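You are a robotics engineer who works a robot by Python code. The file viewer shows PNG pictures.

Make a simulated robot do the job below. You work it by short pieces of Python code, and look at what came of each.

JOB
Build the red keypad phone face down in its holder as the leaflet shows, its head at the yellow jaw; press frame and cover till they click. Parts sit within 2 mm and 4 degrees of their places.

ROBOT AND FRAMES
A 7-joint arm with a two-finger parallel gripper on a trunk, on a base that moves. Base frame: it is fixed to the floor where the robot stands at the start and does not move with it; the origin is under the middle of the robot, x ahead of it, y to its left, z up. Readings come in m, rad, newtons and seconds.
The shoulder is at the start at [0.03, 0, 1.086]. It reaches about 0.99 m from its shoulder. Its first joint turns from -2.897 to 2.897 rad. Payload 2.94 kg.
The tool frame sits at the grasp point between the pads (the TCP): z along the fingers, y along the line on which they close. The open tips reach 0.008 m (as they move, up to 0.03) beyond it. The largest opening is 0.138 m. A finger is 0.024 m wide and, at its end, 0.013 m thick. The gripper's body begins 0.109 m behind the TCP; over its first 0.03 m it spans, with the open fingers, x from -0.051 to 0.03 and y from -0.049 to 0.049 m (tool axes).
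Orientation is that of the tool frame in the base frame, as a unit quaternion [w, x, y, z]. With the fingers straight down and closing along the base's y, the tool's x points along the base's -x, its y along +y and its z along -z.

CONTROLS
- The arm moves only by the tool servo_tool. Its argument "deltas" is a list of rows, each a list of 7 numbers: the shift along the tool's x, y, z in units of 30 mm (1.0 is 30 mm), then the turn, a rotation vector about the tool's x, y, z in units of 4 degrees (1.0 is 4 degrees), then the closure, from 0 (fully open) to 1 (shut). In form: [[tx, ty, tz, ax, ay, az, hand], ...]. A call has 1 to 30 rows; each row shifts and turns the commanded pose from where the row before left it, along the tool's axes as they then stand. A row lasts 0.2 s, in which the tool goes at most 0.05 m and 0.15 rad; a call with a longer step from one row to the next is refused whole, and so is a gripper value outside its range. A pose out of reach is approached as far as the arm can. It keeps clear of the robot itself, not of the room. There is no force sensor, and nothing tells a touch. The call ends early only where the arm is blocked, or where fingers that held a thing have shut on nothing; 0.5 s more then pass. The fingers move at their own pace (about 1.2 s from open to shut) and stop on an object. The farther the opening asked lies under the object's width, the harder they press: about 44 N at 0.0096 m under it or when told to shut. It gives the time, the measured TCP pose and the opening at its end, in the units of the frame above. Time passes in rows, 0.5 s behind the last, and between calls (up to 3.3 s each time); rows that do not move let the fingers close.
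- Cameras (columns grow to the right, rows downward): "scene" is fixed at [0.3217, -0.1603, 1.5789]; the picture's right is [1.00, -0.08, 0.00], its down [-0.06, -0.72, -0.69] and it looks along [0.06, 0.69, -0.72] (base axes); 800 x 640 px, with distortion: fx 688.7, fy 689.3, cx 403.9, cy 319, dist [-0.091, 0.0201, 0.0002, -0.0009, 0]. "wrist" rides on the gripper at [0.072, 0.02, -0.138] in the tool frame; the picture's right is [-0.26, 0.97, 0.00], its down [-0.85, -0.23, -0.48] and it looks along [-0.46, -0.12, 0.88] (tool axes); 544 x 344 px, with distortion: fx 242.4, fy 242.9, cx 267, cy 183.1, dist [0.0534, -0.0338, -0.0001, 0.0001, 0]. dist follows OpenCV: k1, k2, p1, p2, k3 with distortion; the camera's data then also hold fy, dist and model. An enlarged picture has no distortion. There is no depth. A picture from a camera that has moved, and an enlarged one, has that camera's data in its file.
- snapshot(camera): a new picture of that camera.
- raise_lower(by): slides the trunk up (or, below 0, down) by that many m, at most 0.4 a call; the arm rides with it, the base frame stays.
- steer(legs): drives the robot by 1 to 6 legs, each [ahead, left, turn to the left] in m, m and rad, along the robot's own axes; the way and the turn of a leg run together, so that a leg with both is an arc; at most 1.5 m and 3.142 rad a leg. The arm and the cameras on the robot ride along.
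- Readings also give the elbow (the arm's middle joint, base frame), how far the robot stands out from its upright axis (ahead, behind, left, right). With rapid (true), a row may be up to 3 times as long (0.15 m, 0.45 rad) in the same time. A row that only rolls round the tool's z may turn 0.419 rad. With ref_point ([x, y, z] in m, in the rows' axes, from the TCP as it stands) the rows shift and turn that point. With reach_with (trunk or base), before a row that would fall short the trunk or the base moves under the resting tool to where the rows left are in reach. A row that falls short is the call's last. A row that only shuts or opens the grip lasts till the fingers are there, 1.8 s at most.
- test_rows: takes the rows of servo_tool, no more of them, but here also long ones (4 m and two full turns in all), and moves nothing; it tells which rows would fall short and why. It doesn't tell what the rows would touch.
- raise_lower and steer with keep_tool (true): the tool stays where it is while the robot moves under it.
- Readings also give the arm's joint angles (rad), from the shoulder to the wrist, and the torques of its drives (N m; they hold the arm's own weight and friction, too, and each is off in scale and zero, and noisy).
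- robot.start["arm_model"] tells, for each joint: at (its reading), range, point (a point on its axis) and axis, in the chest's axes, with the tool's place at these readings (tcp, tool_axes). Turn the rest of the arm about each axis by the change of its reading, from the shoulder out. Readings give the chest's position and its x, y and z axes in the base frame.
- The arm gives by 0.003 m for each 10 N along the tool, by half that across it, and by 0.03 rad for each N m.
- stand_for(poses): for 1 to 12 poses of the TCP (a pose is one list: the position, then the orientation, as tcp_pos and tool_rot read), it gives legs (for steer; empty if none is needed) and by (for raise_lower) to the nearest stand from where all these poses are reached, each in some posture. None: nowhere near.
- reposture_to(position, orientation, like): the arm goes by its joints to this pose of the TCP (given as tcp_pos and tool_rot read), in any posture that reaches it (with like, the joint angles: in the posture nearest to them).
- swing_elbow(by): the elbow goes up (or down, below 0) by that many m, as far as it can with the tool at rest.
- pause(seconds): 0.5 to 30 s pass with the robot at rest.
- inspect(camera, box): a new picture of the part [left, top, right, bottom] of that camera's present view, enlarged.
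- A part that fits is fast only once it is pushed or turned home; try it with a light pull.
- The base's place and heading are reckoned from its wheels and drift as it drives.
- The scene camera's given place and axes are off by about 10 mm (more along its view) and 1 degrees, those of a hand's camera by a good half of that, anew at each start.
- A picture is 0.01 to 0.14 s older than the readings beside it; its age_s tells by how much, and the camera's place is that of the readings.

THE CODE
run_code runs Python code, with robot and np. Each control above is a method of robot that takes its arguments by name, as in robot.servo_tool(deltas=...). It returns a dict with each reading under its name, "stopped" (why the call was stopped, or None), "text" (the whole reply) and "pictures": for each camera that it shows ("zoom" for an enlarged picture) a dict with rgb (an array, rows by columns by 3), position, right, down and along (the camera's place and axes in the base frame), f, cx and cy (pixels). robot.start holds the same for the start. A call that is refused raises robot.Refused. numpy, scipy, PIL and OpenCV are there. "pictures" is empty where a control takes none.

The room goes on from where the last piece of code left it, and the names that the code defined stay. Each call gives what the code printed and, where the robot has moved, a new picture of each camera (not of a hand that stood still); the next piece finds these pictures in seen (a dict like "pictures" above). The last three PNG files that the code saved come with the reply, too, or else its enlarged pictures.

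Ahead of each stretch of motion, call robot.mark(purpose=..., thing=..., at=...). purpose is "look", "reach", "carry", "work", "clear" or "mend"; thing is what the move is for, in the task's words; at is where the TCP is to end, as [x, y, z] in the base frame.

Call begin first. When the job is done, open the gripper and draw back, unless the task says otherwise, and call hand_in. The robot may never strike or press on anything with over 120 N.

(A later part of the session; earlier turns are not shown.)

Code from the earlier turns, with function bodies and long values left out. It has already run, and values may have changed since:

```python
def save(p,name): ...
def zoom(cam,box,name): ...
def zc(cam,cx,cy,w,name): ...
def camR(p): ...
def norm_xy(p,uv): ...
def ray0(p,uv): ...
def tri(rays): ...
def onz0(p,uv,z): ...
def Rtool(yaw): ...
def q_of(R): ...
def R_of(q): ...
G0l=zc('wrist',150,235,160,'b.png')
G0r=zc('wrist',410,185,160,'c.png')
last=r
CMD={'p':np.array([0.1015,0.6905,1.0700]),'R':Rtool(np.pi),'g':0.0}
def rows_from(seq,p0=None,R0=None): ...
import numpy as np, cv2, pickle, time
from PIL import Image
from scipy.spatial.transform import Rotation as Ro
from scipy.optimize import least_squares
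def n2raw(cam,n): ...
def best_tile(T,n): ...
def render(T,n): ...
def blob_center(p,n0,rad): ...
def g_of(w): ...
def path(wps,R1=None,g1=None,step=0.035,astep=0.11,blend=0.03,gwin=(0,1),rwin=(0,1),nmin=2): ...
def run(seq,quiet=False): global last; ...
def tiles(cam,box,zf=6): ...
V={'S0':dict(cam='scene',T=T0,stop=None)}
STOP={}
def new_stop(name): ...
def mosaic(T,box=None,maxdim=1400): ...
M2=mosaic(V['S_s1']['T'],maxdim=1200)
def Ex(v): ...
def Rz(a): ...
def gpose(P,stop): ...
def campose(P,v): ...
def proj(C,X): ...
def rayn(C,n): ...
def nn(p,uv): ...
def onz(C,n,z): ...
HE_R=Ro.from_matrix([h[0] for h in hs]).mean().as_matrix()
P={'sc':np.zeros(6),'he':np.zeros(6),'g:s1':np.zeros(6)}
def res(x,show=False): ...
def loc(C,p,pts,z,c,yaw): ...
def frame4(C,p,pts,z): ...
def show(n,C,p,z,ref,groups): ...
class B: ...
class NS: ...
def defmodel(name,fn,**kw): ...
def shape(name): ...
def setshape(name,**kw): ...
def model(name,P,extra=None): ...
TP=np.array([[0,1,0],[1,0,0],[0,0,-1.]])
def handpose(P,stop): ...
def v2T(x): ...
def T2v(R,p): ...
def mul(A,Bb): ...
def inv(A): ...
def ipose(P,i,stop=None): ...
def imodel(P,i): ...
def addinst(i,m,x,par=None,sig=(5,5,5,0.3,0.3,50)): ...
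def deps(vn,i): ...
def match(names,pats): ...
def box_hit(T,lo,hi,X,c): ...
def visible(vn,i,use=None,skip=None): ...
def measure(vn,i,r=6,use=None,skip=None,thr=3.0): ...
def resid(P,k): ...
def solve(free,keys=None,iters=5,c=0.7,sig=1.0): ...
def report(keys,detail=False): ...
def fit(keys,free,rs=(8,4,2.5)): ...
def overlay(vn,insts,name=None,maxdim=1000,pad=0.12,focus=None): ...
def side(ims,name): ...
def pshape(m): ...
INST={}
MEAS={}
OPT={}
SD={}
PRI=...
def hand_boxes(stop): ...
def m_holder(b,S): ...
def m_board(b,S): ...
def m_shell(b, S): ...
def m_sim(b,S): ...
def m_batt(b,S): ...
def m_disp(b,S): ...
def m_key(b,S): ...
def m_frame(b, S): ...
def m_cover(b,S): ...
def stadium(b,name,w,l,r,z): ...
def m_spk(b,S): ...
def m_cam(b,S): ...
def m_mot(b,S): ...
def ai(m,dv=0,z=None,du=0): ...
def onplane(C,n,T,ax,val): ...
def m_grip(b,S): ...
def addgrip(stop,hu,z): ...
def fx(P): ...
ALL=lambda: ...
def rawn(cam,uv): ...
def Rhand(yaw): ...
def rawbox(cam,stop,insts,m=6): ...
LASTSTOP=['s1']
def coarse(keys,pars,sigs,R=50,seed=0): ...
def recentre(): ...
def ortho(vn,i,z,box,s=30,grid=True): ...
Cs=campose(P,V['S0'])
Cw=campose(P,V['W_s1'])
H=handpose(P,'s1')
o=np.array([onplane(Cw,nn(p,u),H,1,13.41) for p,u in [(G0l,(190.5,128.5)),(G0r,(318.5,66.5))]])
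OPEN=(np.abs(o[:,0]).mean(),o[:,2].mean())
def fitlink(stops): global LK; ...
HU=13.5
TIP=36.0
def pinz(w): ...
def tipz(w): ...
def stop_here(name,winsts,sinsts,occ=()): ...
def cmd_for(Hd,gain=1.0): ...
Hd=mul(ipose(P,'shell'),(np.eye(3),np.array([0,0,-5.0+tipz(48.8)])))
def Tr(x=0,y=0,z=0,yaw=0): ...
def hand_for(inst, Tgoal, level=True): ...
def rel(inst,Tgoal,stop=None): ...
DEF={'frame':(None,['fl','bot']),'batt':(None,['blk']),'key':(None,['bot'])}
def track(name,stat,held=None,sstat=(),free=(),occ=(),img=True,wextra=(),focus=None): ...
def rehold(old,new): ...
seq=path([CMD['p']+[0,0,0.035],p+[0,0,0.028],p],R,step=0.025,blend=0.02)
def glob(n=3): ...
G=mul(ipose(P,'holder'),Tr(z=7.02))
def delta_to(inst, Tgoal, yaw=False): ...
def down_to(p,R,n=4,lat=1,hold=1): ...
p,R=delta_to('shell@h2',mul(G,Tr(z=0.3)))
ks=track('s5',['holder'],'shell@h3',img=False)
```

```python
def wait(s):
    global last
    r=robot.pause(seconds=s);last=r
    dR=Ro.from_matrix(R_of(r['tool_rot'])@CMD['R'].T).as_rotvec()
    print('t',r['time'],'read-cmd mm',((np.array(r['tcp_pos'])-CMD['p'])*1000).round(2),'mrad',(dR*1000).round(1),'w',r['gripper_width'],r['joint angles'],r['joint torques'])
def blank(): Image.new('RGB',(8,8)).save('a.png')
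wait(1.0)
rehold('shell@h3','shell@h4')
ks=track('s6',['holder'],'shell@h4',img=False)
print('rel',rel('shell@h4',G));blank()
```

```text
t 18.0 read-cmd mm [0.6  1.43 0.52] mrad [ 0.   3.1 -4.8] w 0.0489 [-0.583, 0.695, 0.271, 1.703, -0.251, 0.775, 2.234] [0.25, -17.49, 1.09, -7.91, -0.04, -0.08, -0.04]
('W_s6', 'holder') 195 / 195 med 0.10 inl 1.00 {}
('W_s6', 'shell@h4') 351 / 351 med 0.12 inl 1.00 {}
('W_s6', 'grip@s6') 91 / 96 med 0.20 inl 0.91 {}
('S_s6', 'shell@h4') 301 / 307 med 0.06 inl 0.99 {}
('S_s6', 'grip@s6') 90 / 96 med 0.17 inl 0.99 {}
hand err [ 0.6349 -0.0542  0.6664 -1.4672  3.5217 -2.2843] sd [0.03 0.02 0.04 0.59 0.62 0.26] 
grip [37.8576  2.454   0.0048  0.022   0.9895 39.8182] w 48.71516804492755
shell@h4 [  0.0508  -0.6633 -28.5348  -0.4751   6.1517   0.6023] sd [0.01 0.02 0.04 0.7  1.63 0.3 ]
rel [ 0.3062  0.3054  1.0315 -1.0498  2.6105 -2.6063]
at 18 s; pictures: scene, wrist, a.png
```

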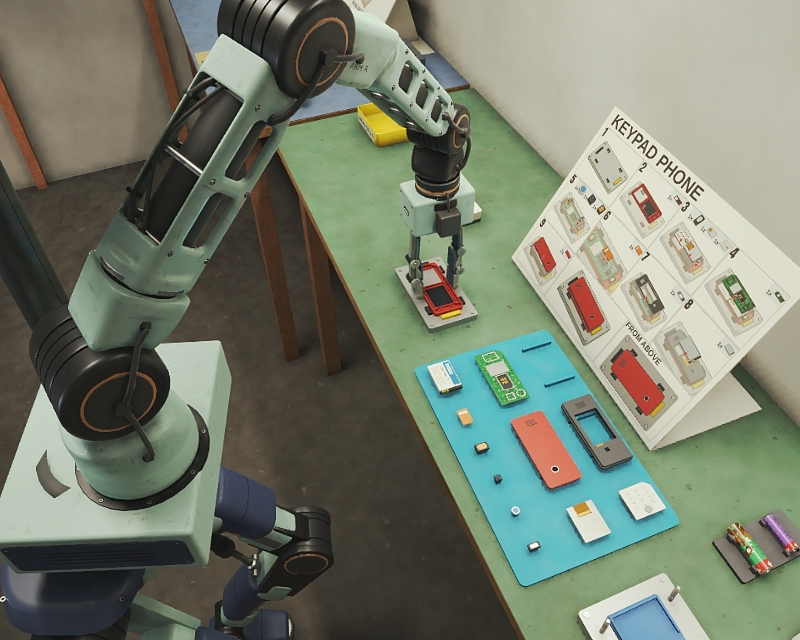

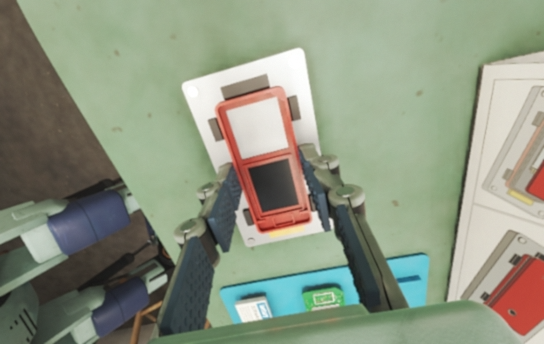

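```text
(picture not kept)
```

```python
p,R=delta_to('shell@h4',mul(G,Tr(0.1,0.1,z=0.0)))
robot.mark(purpose='carry',thing='red front shell',at=[float(x) for x in p])
r=run(down_to(p,R,2,hold=1)+[(p,R,g_of(0.056))])
for m in ('disp','key'):
    o,d=rayn(campose(P,V['S0']),proj(campose(P,V['S0']),P['p:'+m][:3]));z=809.0;s=(z-o[2])/d[2];sc_=s/np.linalg.norm(P['p:'+m][:3]-o)
    P['p:'+m][:3]=o+d*s;P['s:'+m]*=sc_
recentre()
EAROFF=6.0
Hd=mul(ipose(P,'ear'),Tr(0,EAROFF,tipz(23)+7))
p,R=cmd_for(Hd,0)
robot.mark(purpose='reach',thing='earpiece',at=[float(x) for x in p])
seq=path([CMD['p']+[0,0,0.04],p+[0,0,0.028],p],R,g_of(0.023),step=0.035,blend=0.025,gwin=(0.15,1));seq+=[seq[-1]]*2
print(len(seq));r=run(seq)
```

```text
t 19.2 stopped None cmd [415.7667 631.607  841.8449] read-cmd mm [-0.37 -0.01 -0.64] mrad [-0.   3.1  8. ] w 0.0559
 q [-0.581, 0.698, 0.272, 1.705, -0.253, 0.771, 2.225] tau [-0.19, -16.87, 1.12, -8.12, -0.02, -0.05, 0.0] chest [0.0183, 0.2654, 1.0858]
25
t 24.3 stopped None cmd [491.1336 189.7317 850.2951] read-cmd mm [ 0.17  1.27 -2.2 ] mrad [ 2.  -4.   3.5] w 0.0235
 q [0.337, 0.534, 0.199, 1.97, -0.164, 0.646, 1.241] tau [0.08, -14.48, 0.33, -6.89, -0.1, -0.17, 0.0] chest [0.0182, 0.2653, 1.0863]
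at 24 s; pictures: scene, wrist
```

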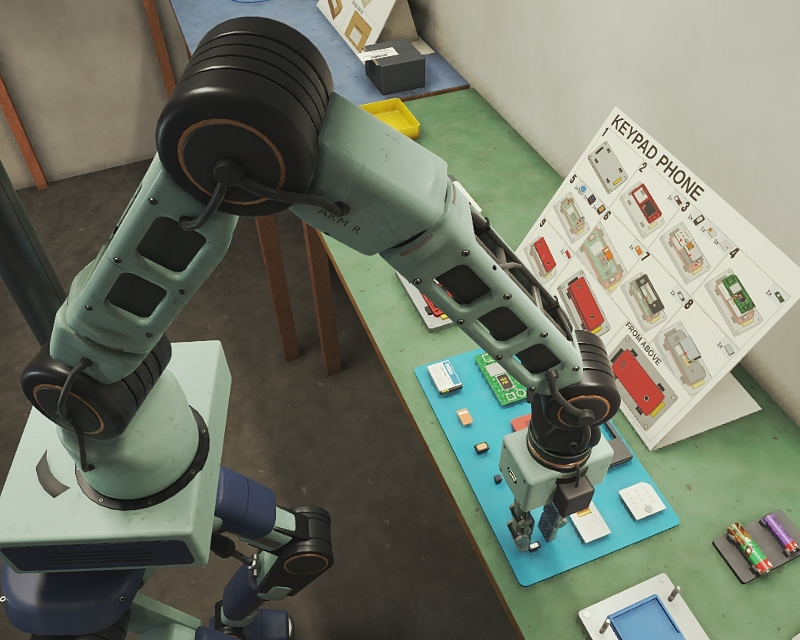

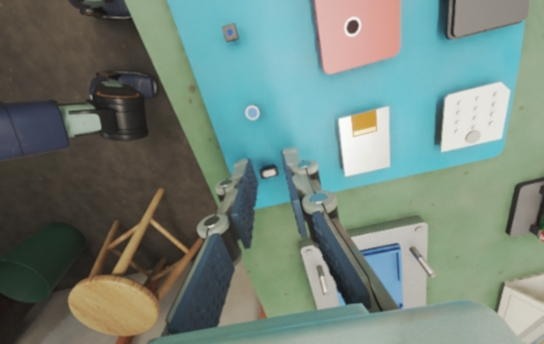

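```python
stop_here('s7',['ear','mot','cam','disp','key'],['ear'])
g='grip@s7';OPT[('W_s7','key')]=DEF['key'];measure('S0','key',r=2,skip=['bot'])
ks=[('W_s7',m) for m in ('cover',g)]+[('S_s7',g)]
ks2=[('W_s7',m) for m in ('ear','mot','cam','disp','key')]
print(coarse(ks+ks2,['g:s7'],[[1,1,1,4,4,4]]));fit(ks,['g:s7','p:'+g],rs=(5,3,2));report(ks)
def along_ray(m,k):
    o=campose(P,V['S0'])[1];x0=P['p:'+m].copy();s0=P['s:'+m].copy();best=(-1,0)
    for dz in np.arange(-2,2.01,0.1):
        f=(x0[2]+dz-o[2])/(x0[2]-o[2]);P['p:'+m][:3]=o+(x0[:3]-o)*f
        measure(*k,r=2,thr=5)
        if k in MEAS:
            s=np.exp(-resid(P,k)**2/2).sum()
            if s>best[0]: best=(s,f)
    P['p:'+m][:3]=o+(x0[:3]-o)*best[1];print(m,best[0],P['p:'+m])
for k in ks2: along_ray(k[1],k)
recentre()
fit(ks+ks2,ALL(),rs=(4,2.5,2));glob();report(ks+ks2)
for m in ('ear','mot','cam','disp','key'): pshape(m);print(P['p:'+m])
for s in STOP: print(s,P['g:'+s],P['p:grip@'+s])
fitlink(['s1','s2','s3','s7'])
side([overlay('W_s7',[m],maxdim=450,pad=.4) for m in ('cam','ear','mot')],'a.png')
side([overlay('W_s7',[m],maxdim=800,pad=.15) for m in ('disp','key')],'b.png')
side([overlay('S_s7',['ear',g],maxdim=1000,pad=.1)],'c.png')
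```

```text
(np.float64(3.9031722157076207), array([ 0.3594,  1.565 , -1.0637,  3.0548, -6.4669,  9.9619]))
('W_s7', 'cover') 78 / 78 med 0.26 inl 0.92 {}
('W_s7', 'grip@s7') 95 / 96 med 0.29 inl 0.95 {}
('S_s7', 'grip@s7') 74 / 96 med 0.13 inl 0.96 {'mid.R': 1.2}
ear 54.03799257067629 [492.8889 184.0338 810.3634   0.0004   0.0002 293.0645]
mot 29.945317602569375 [478.5716 231.6721 810.2501   0.0005  -0.0007 292.    ]
cam 23.876445242316517 [464.2668 279.327  810.6903   0.0009   0.0016 291.5414]
disp 138.08853338276865 [565.7511 211.214  808.9     -0.0019  -0.0001 292.7403]
key 90.7032294515655 [640.1096 233.5903 809.1     -0.0043   0.003  292.2634]
sc [  1.4639 -13.6733   3.3623   4.7264  11.6751  17.9028] he [ 4.4916 -2.0246 -1.5101 -6.0137  6.4115 -7.0516] sim 25.049 shell 113.883 0.6s
('W_s7', 'cover') 78 / 78 med 0.13 inl 0.92 {}
('W_s7', 'grip@s7') 95 / 96 med 0.29 inl 0.95 {}
('S_s7', 'grip@s7') 74 / 96 med 0.14 inl 0.96 {'mid.R': 1.4}
('W_s7', 'ear') 62 / 62 med 0.06 inl 1.00 {}
('W_s7', 'mot') 46 / 46 med 0.11 inl 1.00 {}
('W_s7', 'cam') 36 / 36 med 0.24 inl 1.00 {}
('W_s7', 'disp') 165 / 165 med 0.15 inl 0.99 {}
('W_s7', 'key') 104 / 104 med 0.07 inl 1.00 {}
ear {'pw': 10.01, 'pl': 5.06, 'pr': 2.11, 'w': 14.71, 'l': 7.64, 't': 3.55}
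[492.5248 182.9678 810.0234  -0.0023   0.0045 295.76  ]
mot {'r': 5.04, 'ri': 3.6, 't': 3.94}
[478.1648 230.7652 809.9068  -0.0005  -0.0003 292.    ]
cam {'w': 8.05, 't': 4.61, 'r': 1.75, 'h': 1.26}
[463.8483 278.5359 810.3084   0.0025  -0.0037 290.4705]
disp {'w': 35.6, 'l': 48.66, 't': 2.9, 'ov': 7.91, 'ow': 18.08, 'oz': 0.25, 'yv': 10.45, 'yw': 16.1, 'yl': 3.16, 'yz': 0.38}
[565.6299 210.1679 808.5787  -0.0087   0.0068 291.319 ]
key {'w': 43.64, 'l': 43.06, 't': 0.0, 'c': 7.51, 'dv': -14.49, 'dr': 5.01, 'dz': 1.4}
[640.1383 232.5494 808.8359  -0.038   -0.0038 291.9845]
s1 [-0.1682  0.6537 -0.2464  0.4614 -1.3138 -1.2391] [51.0365  4.6139 -0.0122  0.0029  1.058  39.8872]
s2 [-0.3402 -0.7809  0.0957  1.4584  3.3402  4.0167] [43.5798  3.0731 -0.0018  0.0082  1.0555 39.8849]
s3 [-0.0024 -0.1217  0.0552  2.6457 -3.2862 -0.5282] [37.9927  2.5065 -0.     -0.0084  1.0075 39.8815]
s4 [ 0.098  -0.2842 -0.2214 -1.5711  3.2411 -2.8294] [37.9304  2.4996  0.0072 -0.0018  1.0105 39.8984]
s5 [ 0.3058  0.1154  0.9226 -1.8025  3.6387 -2.8137] [37.9495  2.4565 -0.0002  0.0172  1.006  39.9105]
s6 [ 0.2938  0.0959  0.4439 -1.3988  3.4354 -2.7966] [37.9574  2.4711  0.0037  0.0213  1.0008 39.9127]
s7 [ 0.6015  0.5635 -0.82    1.8794 -4.657   6.4147] [25.3339  2.9205  0.0033 -0.0144  1.0188 39.891 ]
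link [ 2.3391 63.3906 34.0585] [-0.03  0.04 -0.01 -0.05  0.02]
at 24 s; pictures: a.png, b.png, c.png
```

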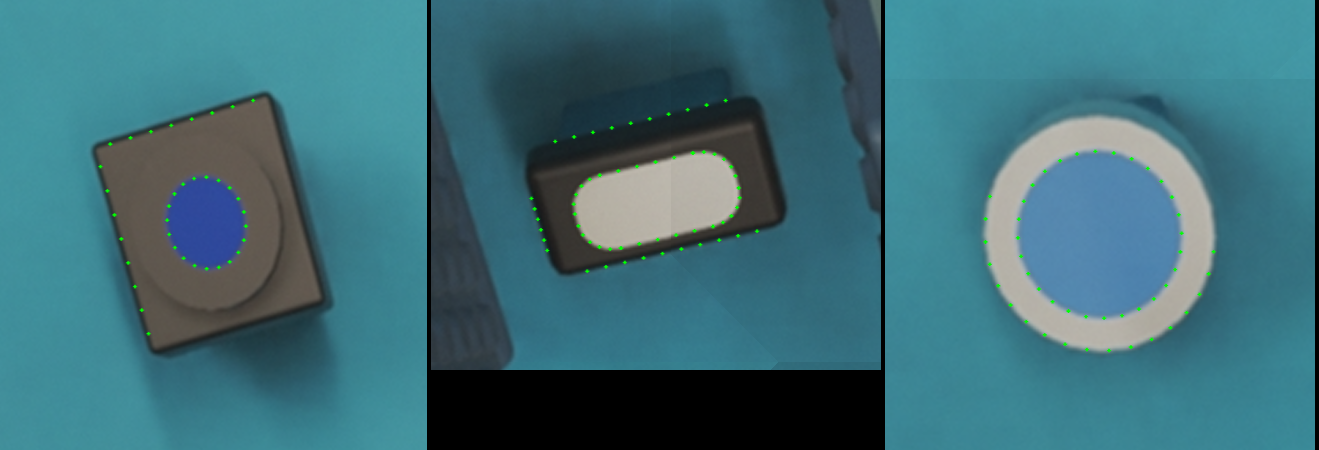

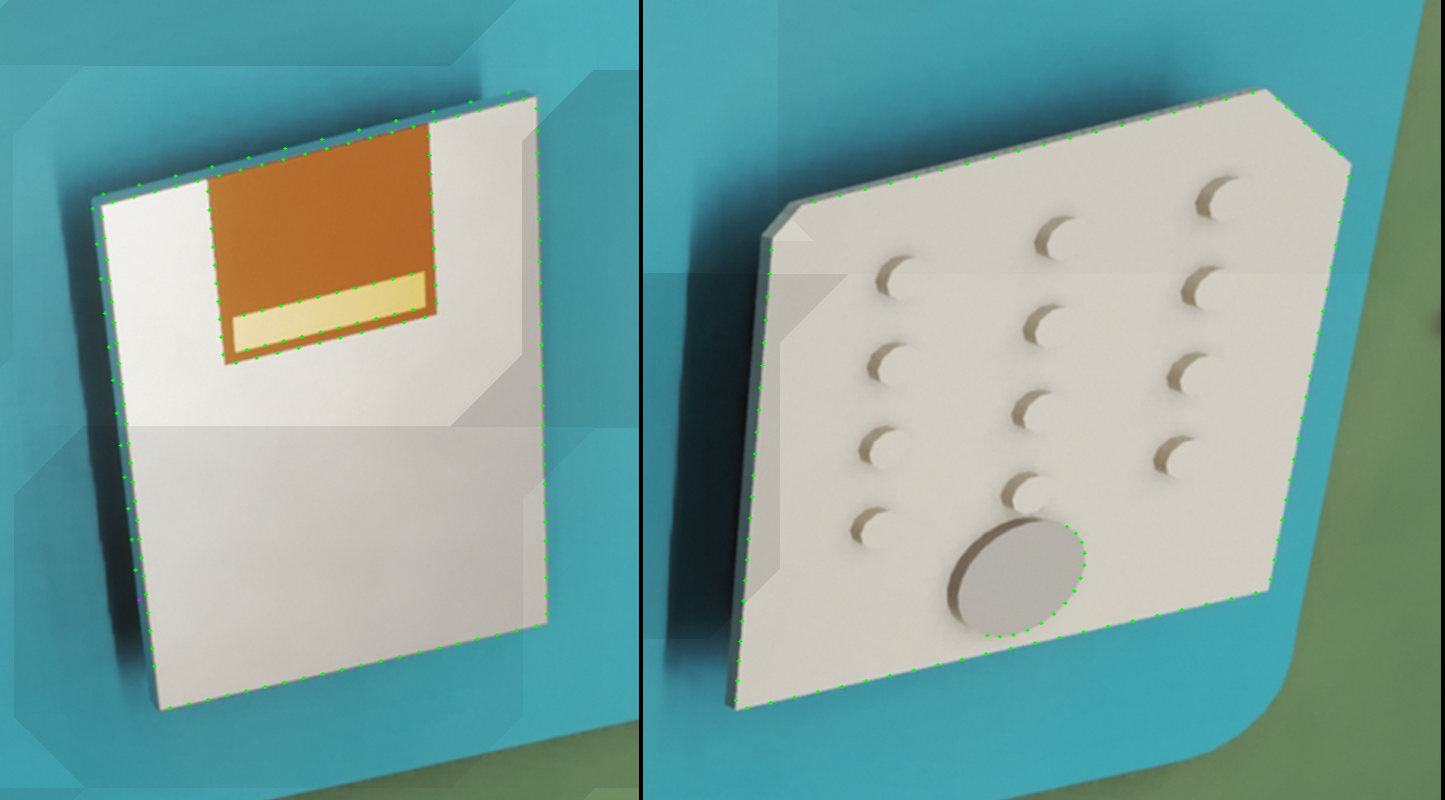

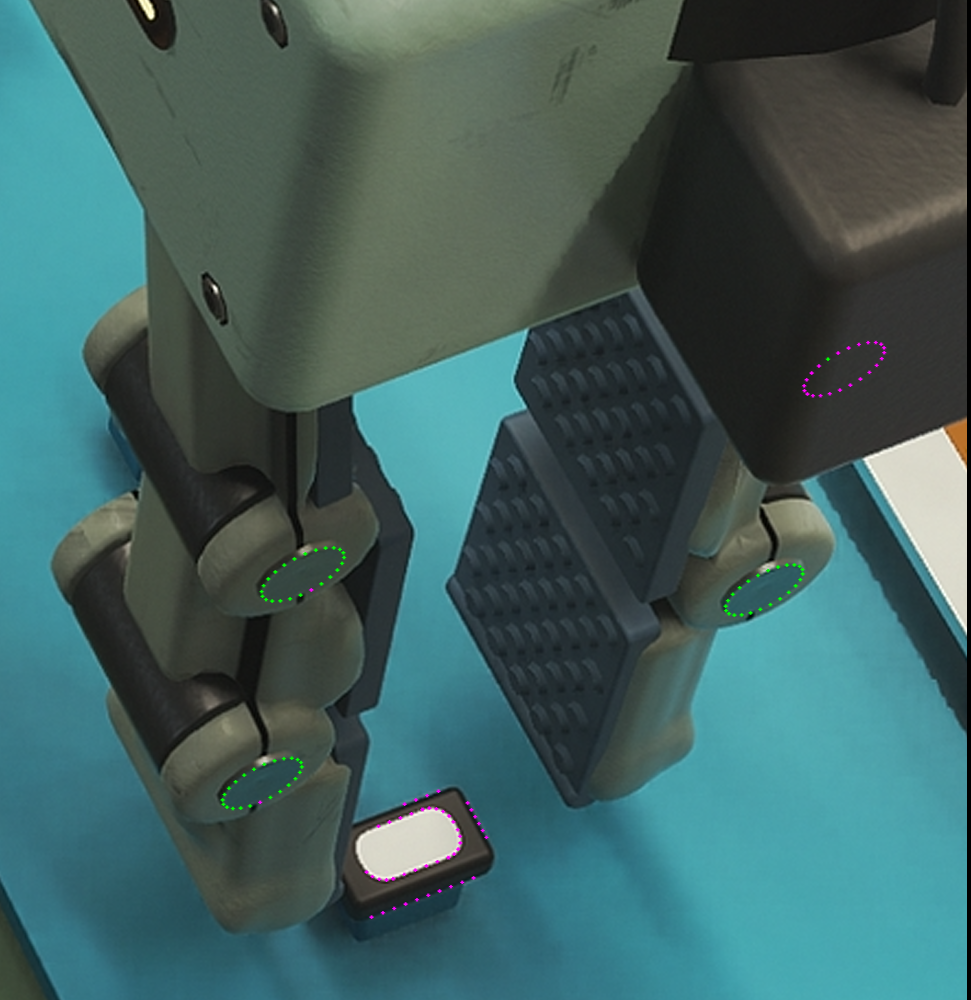

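```python
def planeview(vn,T,ax,val,box,s=30):
    v=V[vn];C=campose(P,v);a=np.arange(box[0],box[2],1/s);b=np.arange(box[3],box[1],-1/s);A,Bq=np.meshgrid(a,b)
    X=np.dstack({0:[A*0+val,A,Bq],1:[A,A*0+val,Bq],2:[A,Bq,A*0+val]}[ax]);im=render(v['T'],proj(C,X@T[0].T+T[1]))
    im=(255*(im/255.)**0.7).astype(np.uint8)
    for u in range(int(np.ceil(box[0])),int(box[2])+1):
        x=int(round((u-box[0])*s))
        for w in range(int(np.ceil(box[1])),int(box[3])+1):
            y=int(round((box[3]-w)*s));cv2.circle(im,(x,y),2 if (u%5==0 and w%5==0) else 1,(255,0,0) if (u%5==0 or w%5==0) else (255,255,0),-1)
        if u%5==0: cv2.putText(im,str(u),(x-8,14),0,0.5,(255,255,255),1,cv2.LINE_AA)
    for w in range(int(np.ceil(box[1])),int(box[3])+1):
        if w%5==0: cv2.putText(im,str(w),(2,int((box[3]-w)*s)+5),0,0.5,(255,255,255),1,cv2.LINE_AA)
    return im
HU=13.55
def tipframe(stop,su):
    e=P['p:grip@'+stop];return mul(handpose(P,stop),Tr(su*(e[0]-HU),0,e[1]-TIP))
side([planeview('S_s1',tipframe('s1',1),1,-12,[-8,-5,17,14]),planeview('S_s1',tipframe('s1',-1),1,-12,[-20,-5,5,14])],'a.png')
side([planeview('S_s7',tipframe('s7',1),0,0,[-16,-5,16,14],26),planeview('S_s2',tipframe('s2',1),0,0,[-16,-5,16,14],26)],'b.png')
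side([planeview('W_s7',tipframe('s7',1),2,0,[-4,-2,20,16]),planeview('W_s7',tipframe('s7',-1),2,0,[-20,-16,4,16])],'c.png')
```

```text
at 24 s; pictures: a.png, b.png, c.png
```

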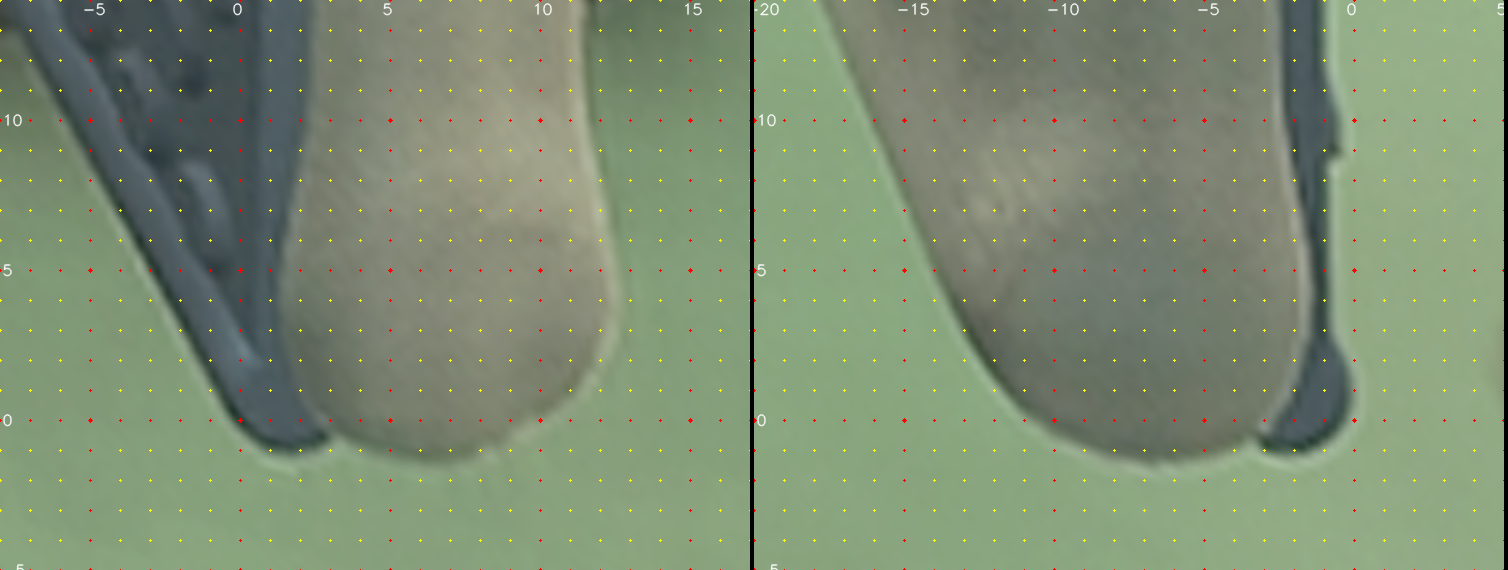

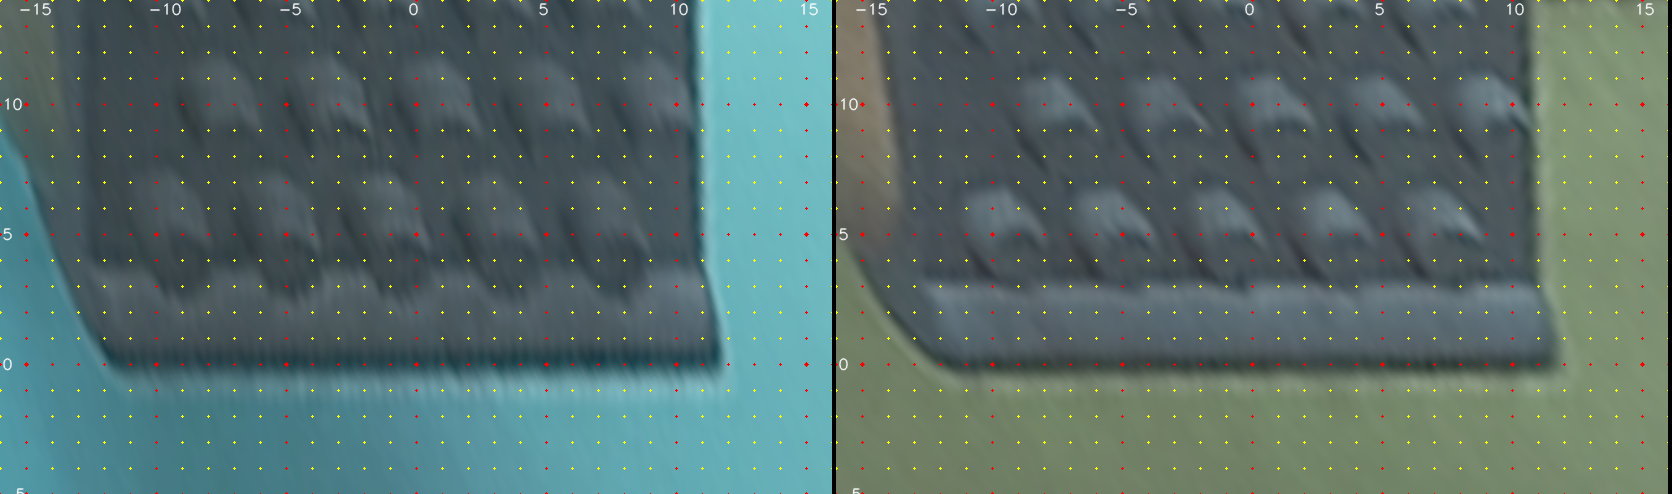

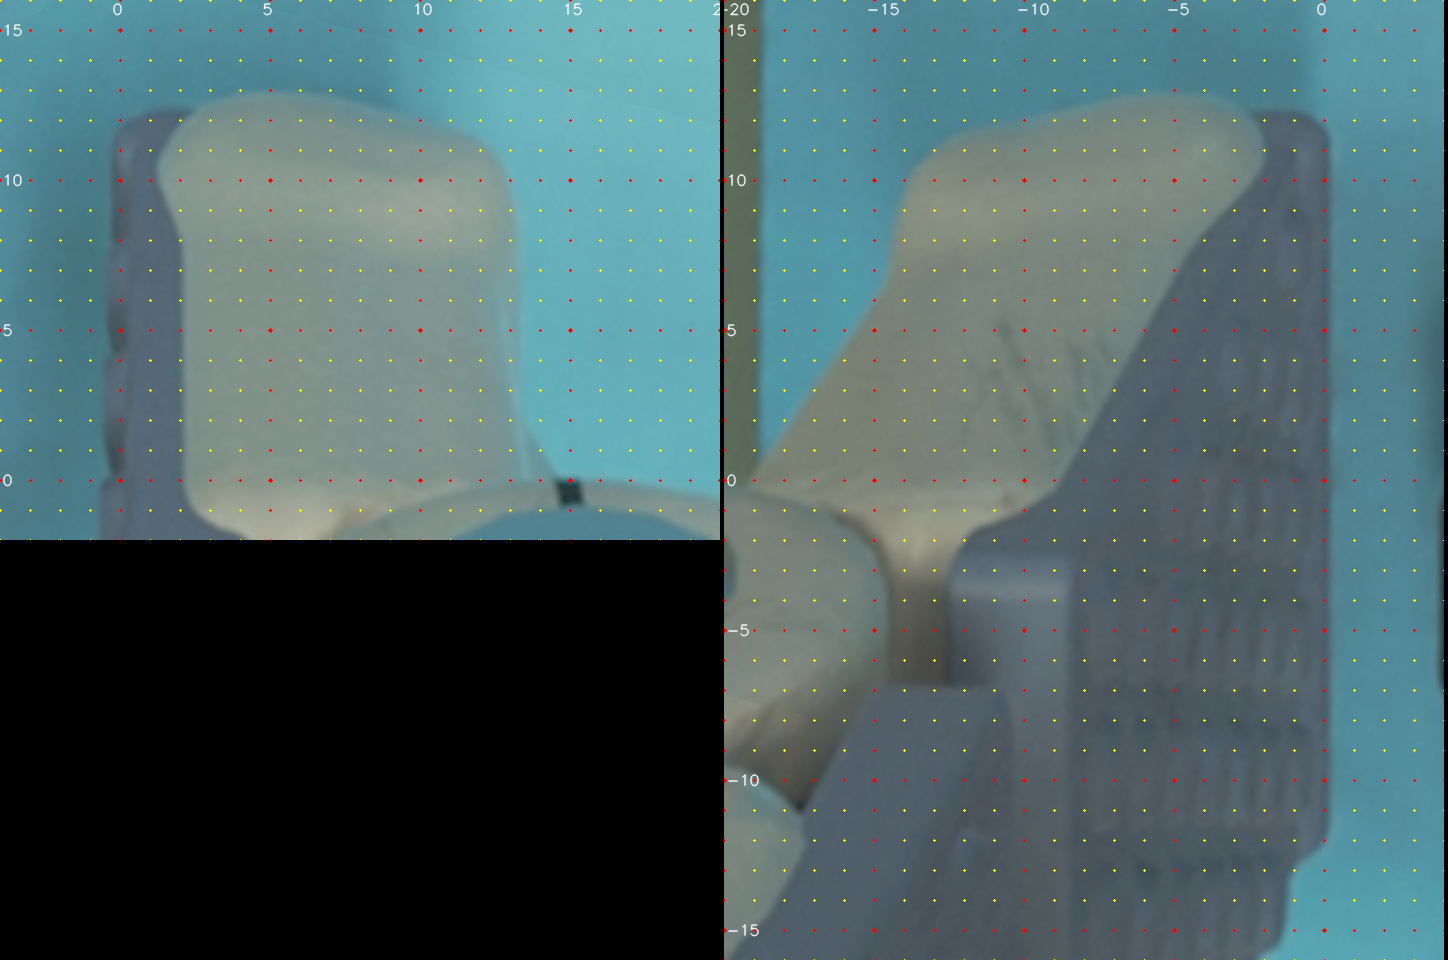

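```python
def hand_to(pw):
    return CMD['p']+(pw-handpose(P,LASTSTOP[0])[1])/1000
def grasp_cmd(m,w,top,du=0,dv=0):
    # puts part's origin at hand coordinates (du,dv,-tipz(w)+top), hand orientation as it stands
    H=handpose(P,LASTSTOP[0]);return hand_to(ipose(P,m)[1]-H[0]@np.array([du,dv,-tipz(w)+top]))
def inhand(m,w):
    x=T2v(*mul(inv(handpose(P,LASTSTOP[0])),ipose(P,m,LASTSTOP[0])));x[2]+=tipz(w);return x
def eread():
    p=V['W_'+LASTSTOP[0]]['T'][0];S_=STOP[LASTSTOP[0]];print('camread',S_['R'].T@(p['position']-S_['p'])*1000,Ro.from_matrix(camR(p)@(S_['R']@HE_R).T).as_rotvec()*1000)
EAROFF=7.5
p=grasp_cmd('ear',15,1.8,0,-EAROFF)
robot.mark(purpose='reach',thing='earpiece',at=[float(x) for x in p])
r=run(down_to(p,CMD['R'],4,2,hold=2))
ks=track('s8',['ear','mot','disp'],img=False);print(inhand('ear',15));blank()
```

```text
t 25.6 stopped None cmd [489.5687 189.5127 841.358 ] read-cmd mm [ 0.73  0.79 -0.06] mrad [ 2.  -4.   3.5] w 0.0235
 q [0.332, 0.546, 0.194, 1.979, -0.169, 0.627, 1.244] tau [0.32, -15.28, 0.45, -6.96, -0.02, -0.07, -0.03] chest [0.0183, 0.2653, 1.0863]
('W_s8', 'ear') 62 / 62 med 0.08 inl 1.00 {}
('W_s8', 'mot') 45 / 45 med 0.09 inl 1.00 {}
('W_s8', 'disp') 170 / 170 med 0.20 inl 1.00 {}
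('W_s8', 'grip@s8') 95 / 96 med 0.30 inl 0.93 {}
('S_s8', 'grip@s8') 72 / 96 med 0.14 inl 0.99 {}
hand err [ 0.5129  0.9351  0.7586  3.2696 -5.6084  5.9571] sd [0.02 0.02 0.06 0.73 0.69 0.3 ] 
grip [25.3541  2.9184  0.0013 -0.0117  0.9965 39.9021] w 23.60816128725841
[-0.0715 -7.9156  0.2301 -1.5145  6.3177 -3.2616]
at 26 s; pictures: scene, wrist, a.png
```

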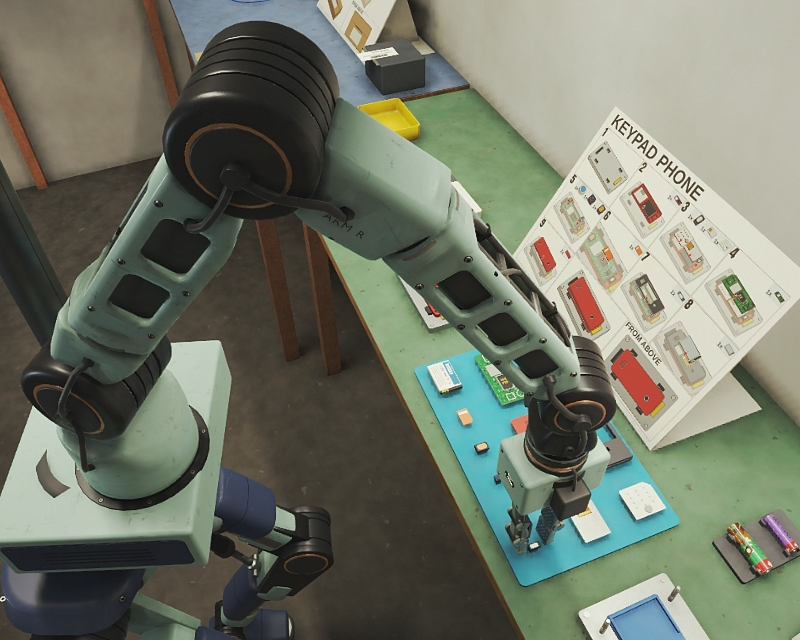

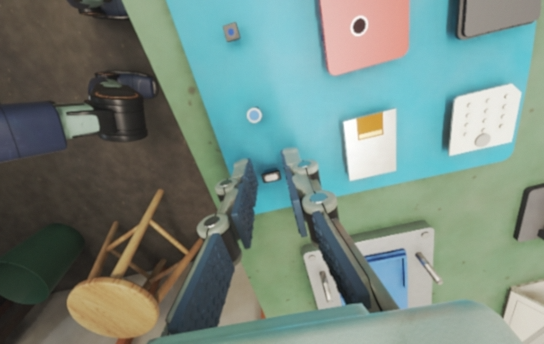

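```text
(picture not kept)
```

```python
p=grasp_cmd('ear',15,1.8,0,-EAROFF)
r=run(down_to(p,CMD['R'],2,2,hold=2))
ks=track('s9',['ear','mot','disp'],img=False);print(inhand('ear',15));blank()
```

```text
t 26.5 stopped None cmd [489.6317 189.0996 839.7871] read-cmd mm [-0.03  1.5   0.31] mrad [ 2.  -4.   3.5] w 0.0235
 q [0.332, 0.552, 0.192, 1.979, -0.169, 0.621, 1.244] tau [0.2, -14.84, 0.36, -6.88, -0.03, -0.1, -0.05] chest [0.0182, 0.2653, 1.0863]
('W_s9', 'ear') 62 / 62 med 0.10 inl 1.00 {}
('W_s9', 'mot') 45 / 45 med 0.11 inl 1.00 {}
('W_s9', 'disp') 170 / 170 med 0.17 inl 1.00 {}
('W_s9', 'grip@s9') 94 / 96 med 0.29 inl 0.96 {}
('S_s9', 'grip@s9') 74 / 96 med 0.15 inl 0.93 {'mid.R': 1.7}
hand err [ 0.4795  1.3896  0.0995  3.5569 -4.9377  5.8554] sd [0.02 0.02 0.06 0.75 0.69 0.3 ] 
grip [25.3425  2.9215  0.0075 -0.0117  1.0131 39.9033] w 23.585088017469744
[-0.0803 -7.9573  2.4641 -1.9828  5.7585 -3.1599]
at 27 s; pictures: scene, wrist, a.png
```

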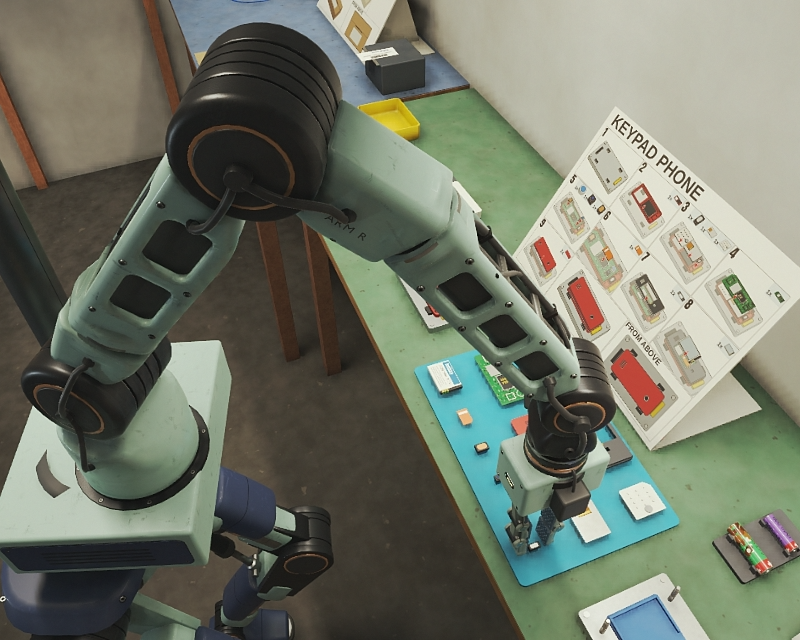

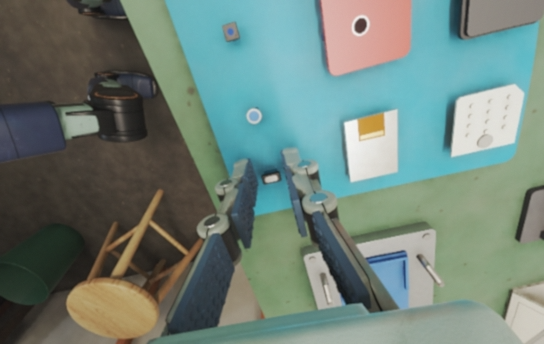

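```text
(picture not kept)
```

```python
def close_on(m,ask,name,stat,w=None):
    T=mul(inv(handpose(P,LASTSTOP[0])),ipose(P,m))
    run([(CMD['p'],CMD['R'],g_of(ask/1000))]*2)
    x=T2v(*T);x[0]=0;x[5]=np.round(x[5]/1570.8)*1570.8
    addinst(m+'@h',m,x,par='hand',sig=(2,2,2,40,40,40 if m!='mot' else .01))
    return track(name,stat,m+'@h',focus=[m+'@h'])
ks=close_on('ear',12.2,'s10',['mot','disp']);print(inhand('ear@h',15))
for s in STOP:
    p=V['W_'+s]['T'][0];S_=STOP[s];C=campose(P,V['W_'+s]);Rg,pg=gpose(P,s)
    print(s,'cam read-vis',(Rg.T@(p['position']*1000-C[1])).round(2),(Ro.from_matrix(camR(p)@C[0].T).as_rotvec()*1000).round(1),'tcp read-vis',(np.array(S_['rd']['tcp_pos'])*1000-pg).round(2),(Ro.from_matrix(R_of(S_['rd']['tool_rot'])@Rg.T).as_rotvec()*1000).round(1))
```

```text
t 27.3 stopped None cmd [489.6317 189.0996 839.7871] read-cmd mm [-0.13  1.5   0.21] mrad [2.4 3.2 5.1] w 0.0154
 q [0.33, 0.557, 0.192, 1.97, -0.169, 0.634, 1.244] tau [0.28, -15.41, 0.47, -7.05, -0.04, -0.1, -0.04] chest [0.0183, 0.2653, 1.0863]
('W_s10', 'mot') 46 / 46 med 0.09 inl 1.00 {}
('W_s10', 'disp') 170 / 170 med 0.13 inl 1.00 {}
('W_s10', 'ear@h') 39 / 39 med 0.14 inl 1.00 {}
('W_s10', 'grip@s10') 93 / 96 med 0.25 inl 0.96 {}
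('S_s10', 'ear@h') 36 / 36 med 0.10 inl 1.00 {}
('S_s10', 'grip@s10') 76 / 96 med 0.14 inl 0.93 {}
hand err [ 0.3906  1.4685 -0.0948  3.6291  3.4755  6.3439] sd [0.03 0.02 0.06 0.78 0.71 0.33] 
grip [21.1139  3.5815  0.0062  0.0133  0.9955 39.9253] w 15.127757181152333
ear@h [  0.242   -8.1746 -28.6898 -24.6431  97.2182   4.869 ] sd [ 0.05  0.04  0.08 14.93 16.96  9.35]
[  0.242   -8.1746   3.6219 -24.6431  97.2182   4.869 ]
s1 cam read-vis [-1.74  3.62  0.9 ] [-7.2  2.5 -6.4] tcp read-vis [ 0.97  0.95 -0.85] [-0.1 -1.5  0.2]
s2 cam read-vis [-2.86  2.13  1.72] [-8.7  2.1 -8.5] tcp read-vis [ 0.14  0.99 -1.2 ] [-1.9 -0.5  0.9]
s3 cam read-vis [-2.3   1.98  0.49] [-8.9  3.5 -9.5] tcp read-vis [ 0.41  0.6  -0.98] [ 0.6  2.5 -0.7]
s4 cam read-vis [-2.81  2.55  1.55] [-10.1   3.2  -8.2] tcp read-vis [ 1.11  1.95 -1.71] [-1.2 -0.6 -1.9]
s5 cam read-vis [-2.73  1.76  1.41] [-8.8  3.2 -8. ] tcp read-vis [ 0.3   1.42 -0.3 ] [ 1.8 -0.5 -2. ]
s6 cam read-vis [-2.67  1.83  1.07] [-9.2  3.4 -8.1] tcp read-vis [0.31 1.34 0.08] [ 1.4 -0.3 -2. ]
s7 cam read-vis [-3.99  0.96  1.81] [-9.1  3.7 -7.5] tcp read-vis [-0.44  0.7  -1.38] [ 0.1  0.7 -2.9]
s8 cam read-vis [-0.74  1.08  0.96] [-11.2   1.5  -7.2] tcp read-vis [ 0.22 -0.15 -0.82] [-1.2  1.6 -2.4]
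s9 cam read-vis [-2.6   2.36  1.66] [-11.5   1.6  -8.8] tcp read-vis [-0.51  0.11  0.21] [-1.5  0.9 -2.3]
s10 cam read-vis [-2.41  1.85  0.99] [-11.1   3.   -7.6] tcp read-vis [-0.52  0.03  0.31] [-1.2 -0.3 -1.2]
at 27 s; pictures: scene, wrist, a.png
```

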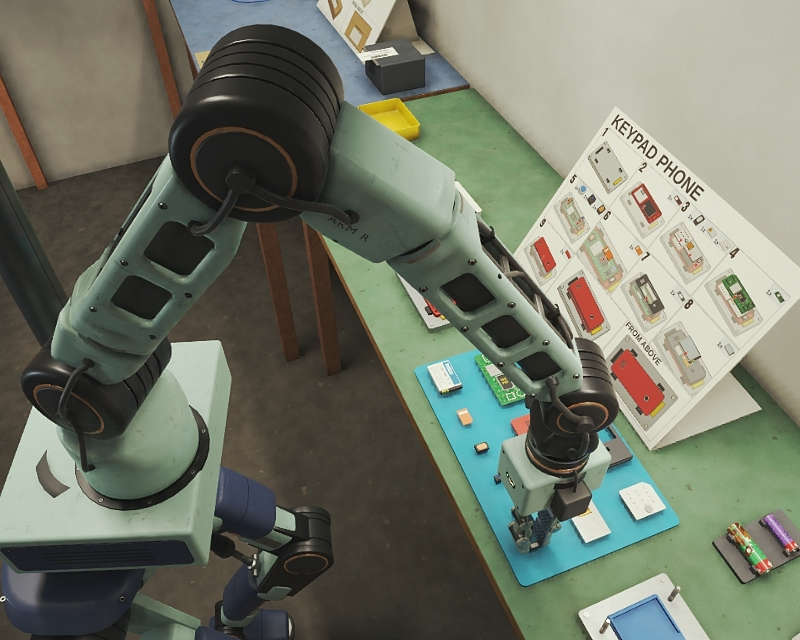

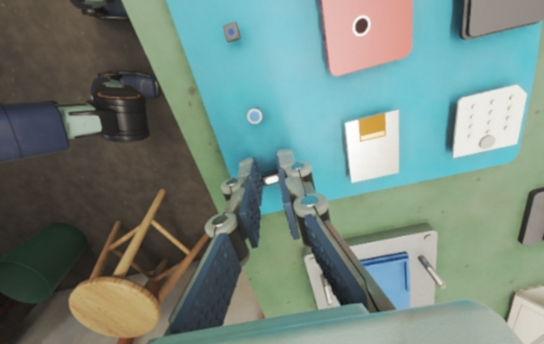

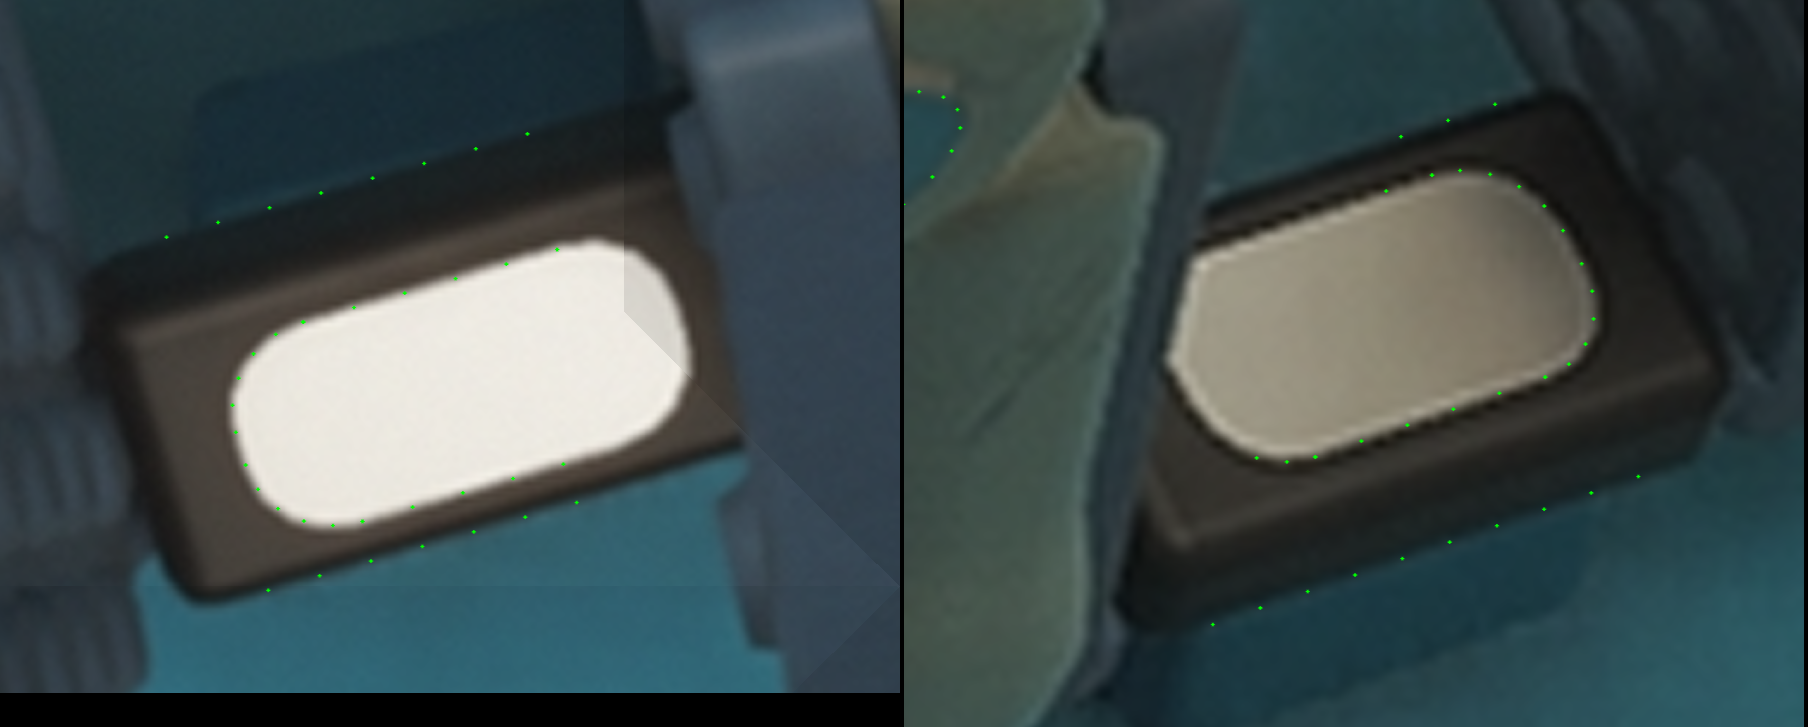

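```python
fitlink(['s1','s2','s3','s7','s10'])
G=mul(ipose(P,'holder'),Tr(z=7.04))
addinst('shell2','shell',T2v(*G),sig=(2,2,2,10,10,20))
def goal_ear(z): return mul(ipose(P,SH),Tr(0,shape('shell')['ev'],z))
SH='shell2'
def carry_cmd(inst,Tg,yawoff=0):
    # level hand; held part's origin at the goal's, yaw matched
    x=P['p:'+inst];yaw=T2v(*Tg)[5]*1e-3-yawoff
    return (Tg[1]-Rz(yaw)@x[:3])/1000,Rhand(yaw)
p,R=carry_cmd('ear@h',goal_ear(3.62+5))
robot.mark(purpose='carry',thing='earpiece',at=[float(x) for x in p-[0,0,0.005]])
seq=path([CMD['p']+[0,0,0.04],p+[0,0,0.03],p],R,step=0.035,blend=0.025);seq+=[seq[-1]]*3
print(len(seq));r=run(seq)
addinst('ear@h2','ear',P['p:ear@h'],par='hand',sig=(2,2,2,60,60,10))
ks=track('s11',['shell2','holder'],'ear@h2',sstat=['shell2'],free=['shell2'],occ=['shell2'])
print('shell in holder',rel('shell2',G));print('ear',rel('ear@h2',goal_ear(0)))
```

```text
link [ 2.3257 63.9914 33.896 ] [-0.04  0.05 -0.01 -0.05 -0.02  0.03]
24
t 32.2 stopped None cmd [428.7927 592.1575 851.0323] read-cmd mm [ 0.51  1.14 -0.13] mrad [-1.6  1.2  2. ] w 0.0154
 q [-0.494, 0.649, 0.281, 1.766, -0.246, 0.764, 2.155] tau [-0.03, -16.38, 0.73, -7.87, -0.11, 0.02, 0.0] chest [0.0189, 0.2657, 1.0872]
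('W_s11', 'shell2') 289 / 292 med 0.17 inl 0.98 {}
('W_s11', 'holder') 194 / 202 med 0.14 inl 0.94 {'end.ib': 0.7, 'jaw.ib': 1.6, 'plate.F': -1.2}
('W_s11', 'ear@h2') 39 / 39 med 0.05 inl 0.95 {}
('W_s11', 'grip@s11') 93 / 96 med 0.24 inl 0.98 {}
('S_s11', 'ear@h2') 49 / 49 med 0.20 inl 0.88 {'bot.H': -0.8, 'out.F': -1.7}
('S_s11', 'shell2') 178 / 188 med 0.05 inl 0.98 {'bot.H': 0.8}
('S_s11', 'grip@s11') 96 / 96 med 0.16 inl 0.96 {}
hand err [ 0.1087 -0.1602  0.1891  2.5717  2.2699  0.7613] sd [0.03 0.03 0.03 0.58 0.63 0.26] 
grip [21.0863  3.5953 -0.0041 -0.0166  1.0017 39.925 ] w 15.072565731836306
ear@h2 [  0.2482  -8.1652 -28.6907 -28.3831 120.9459   4.8871] sd [ 0.05  0.03  0.06 15.71 15.15  7.44]
shell2 [416.3683 630.5614 813.7276   0.681   -1.6283 316.849 ] sd [0.01 0.02 0.05 0.8  2.35 0.4 ]
shell in holder [-0.1076 -0.3741  0.0041  0.6578 -1.6129  0.6228]
ear [  0.1183   0.2938   8.81   -25.8906 123.9201   5.2152]
at 32 s; pictures: scene, wrist, a.png
```

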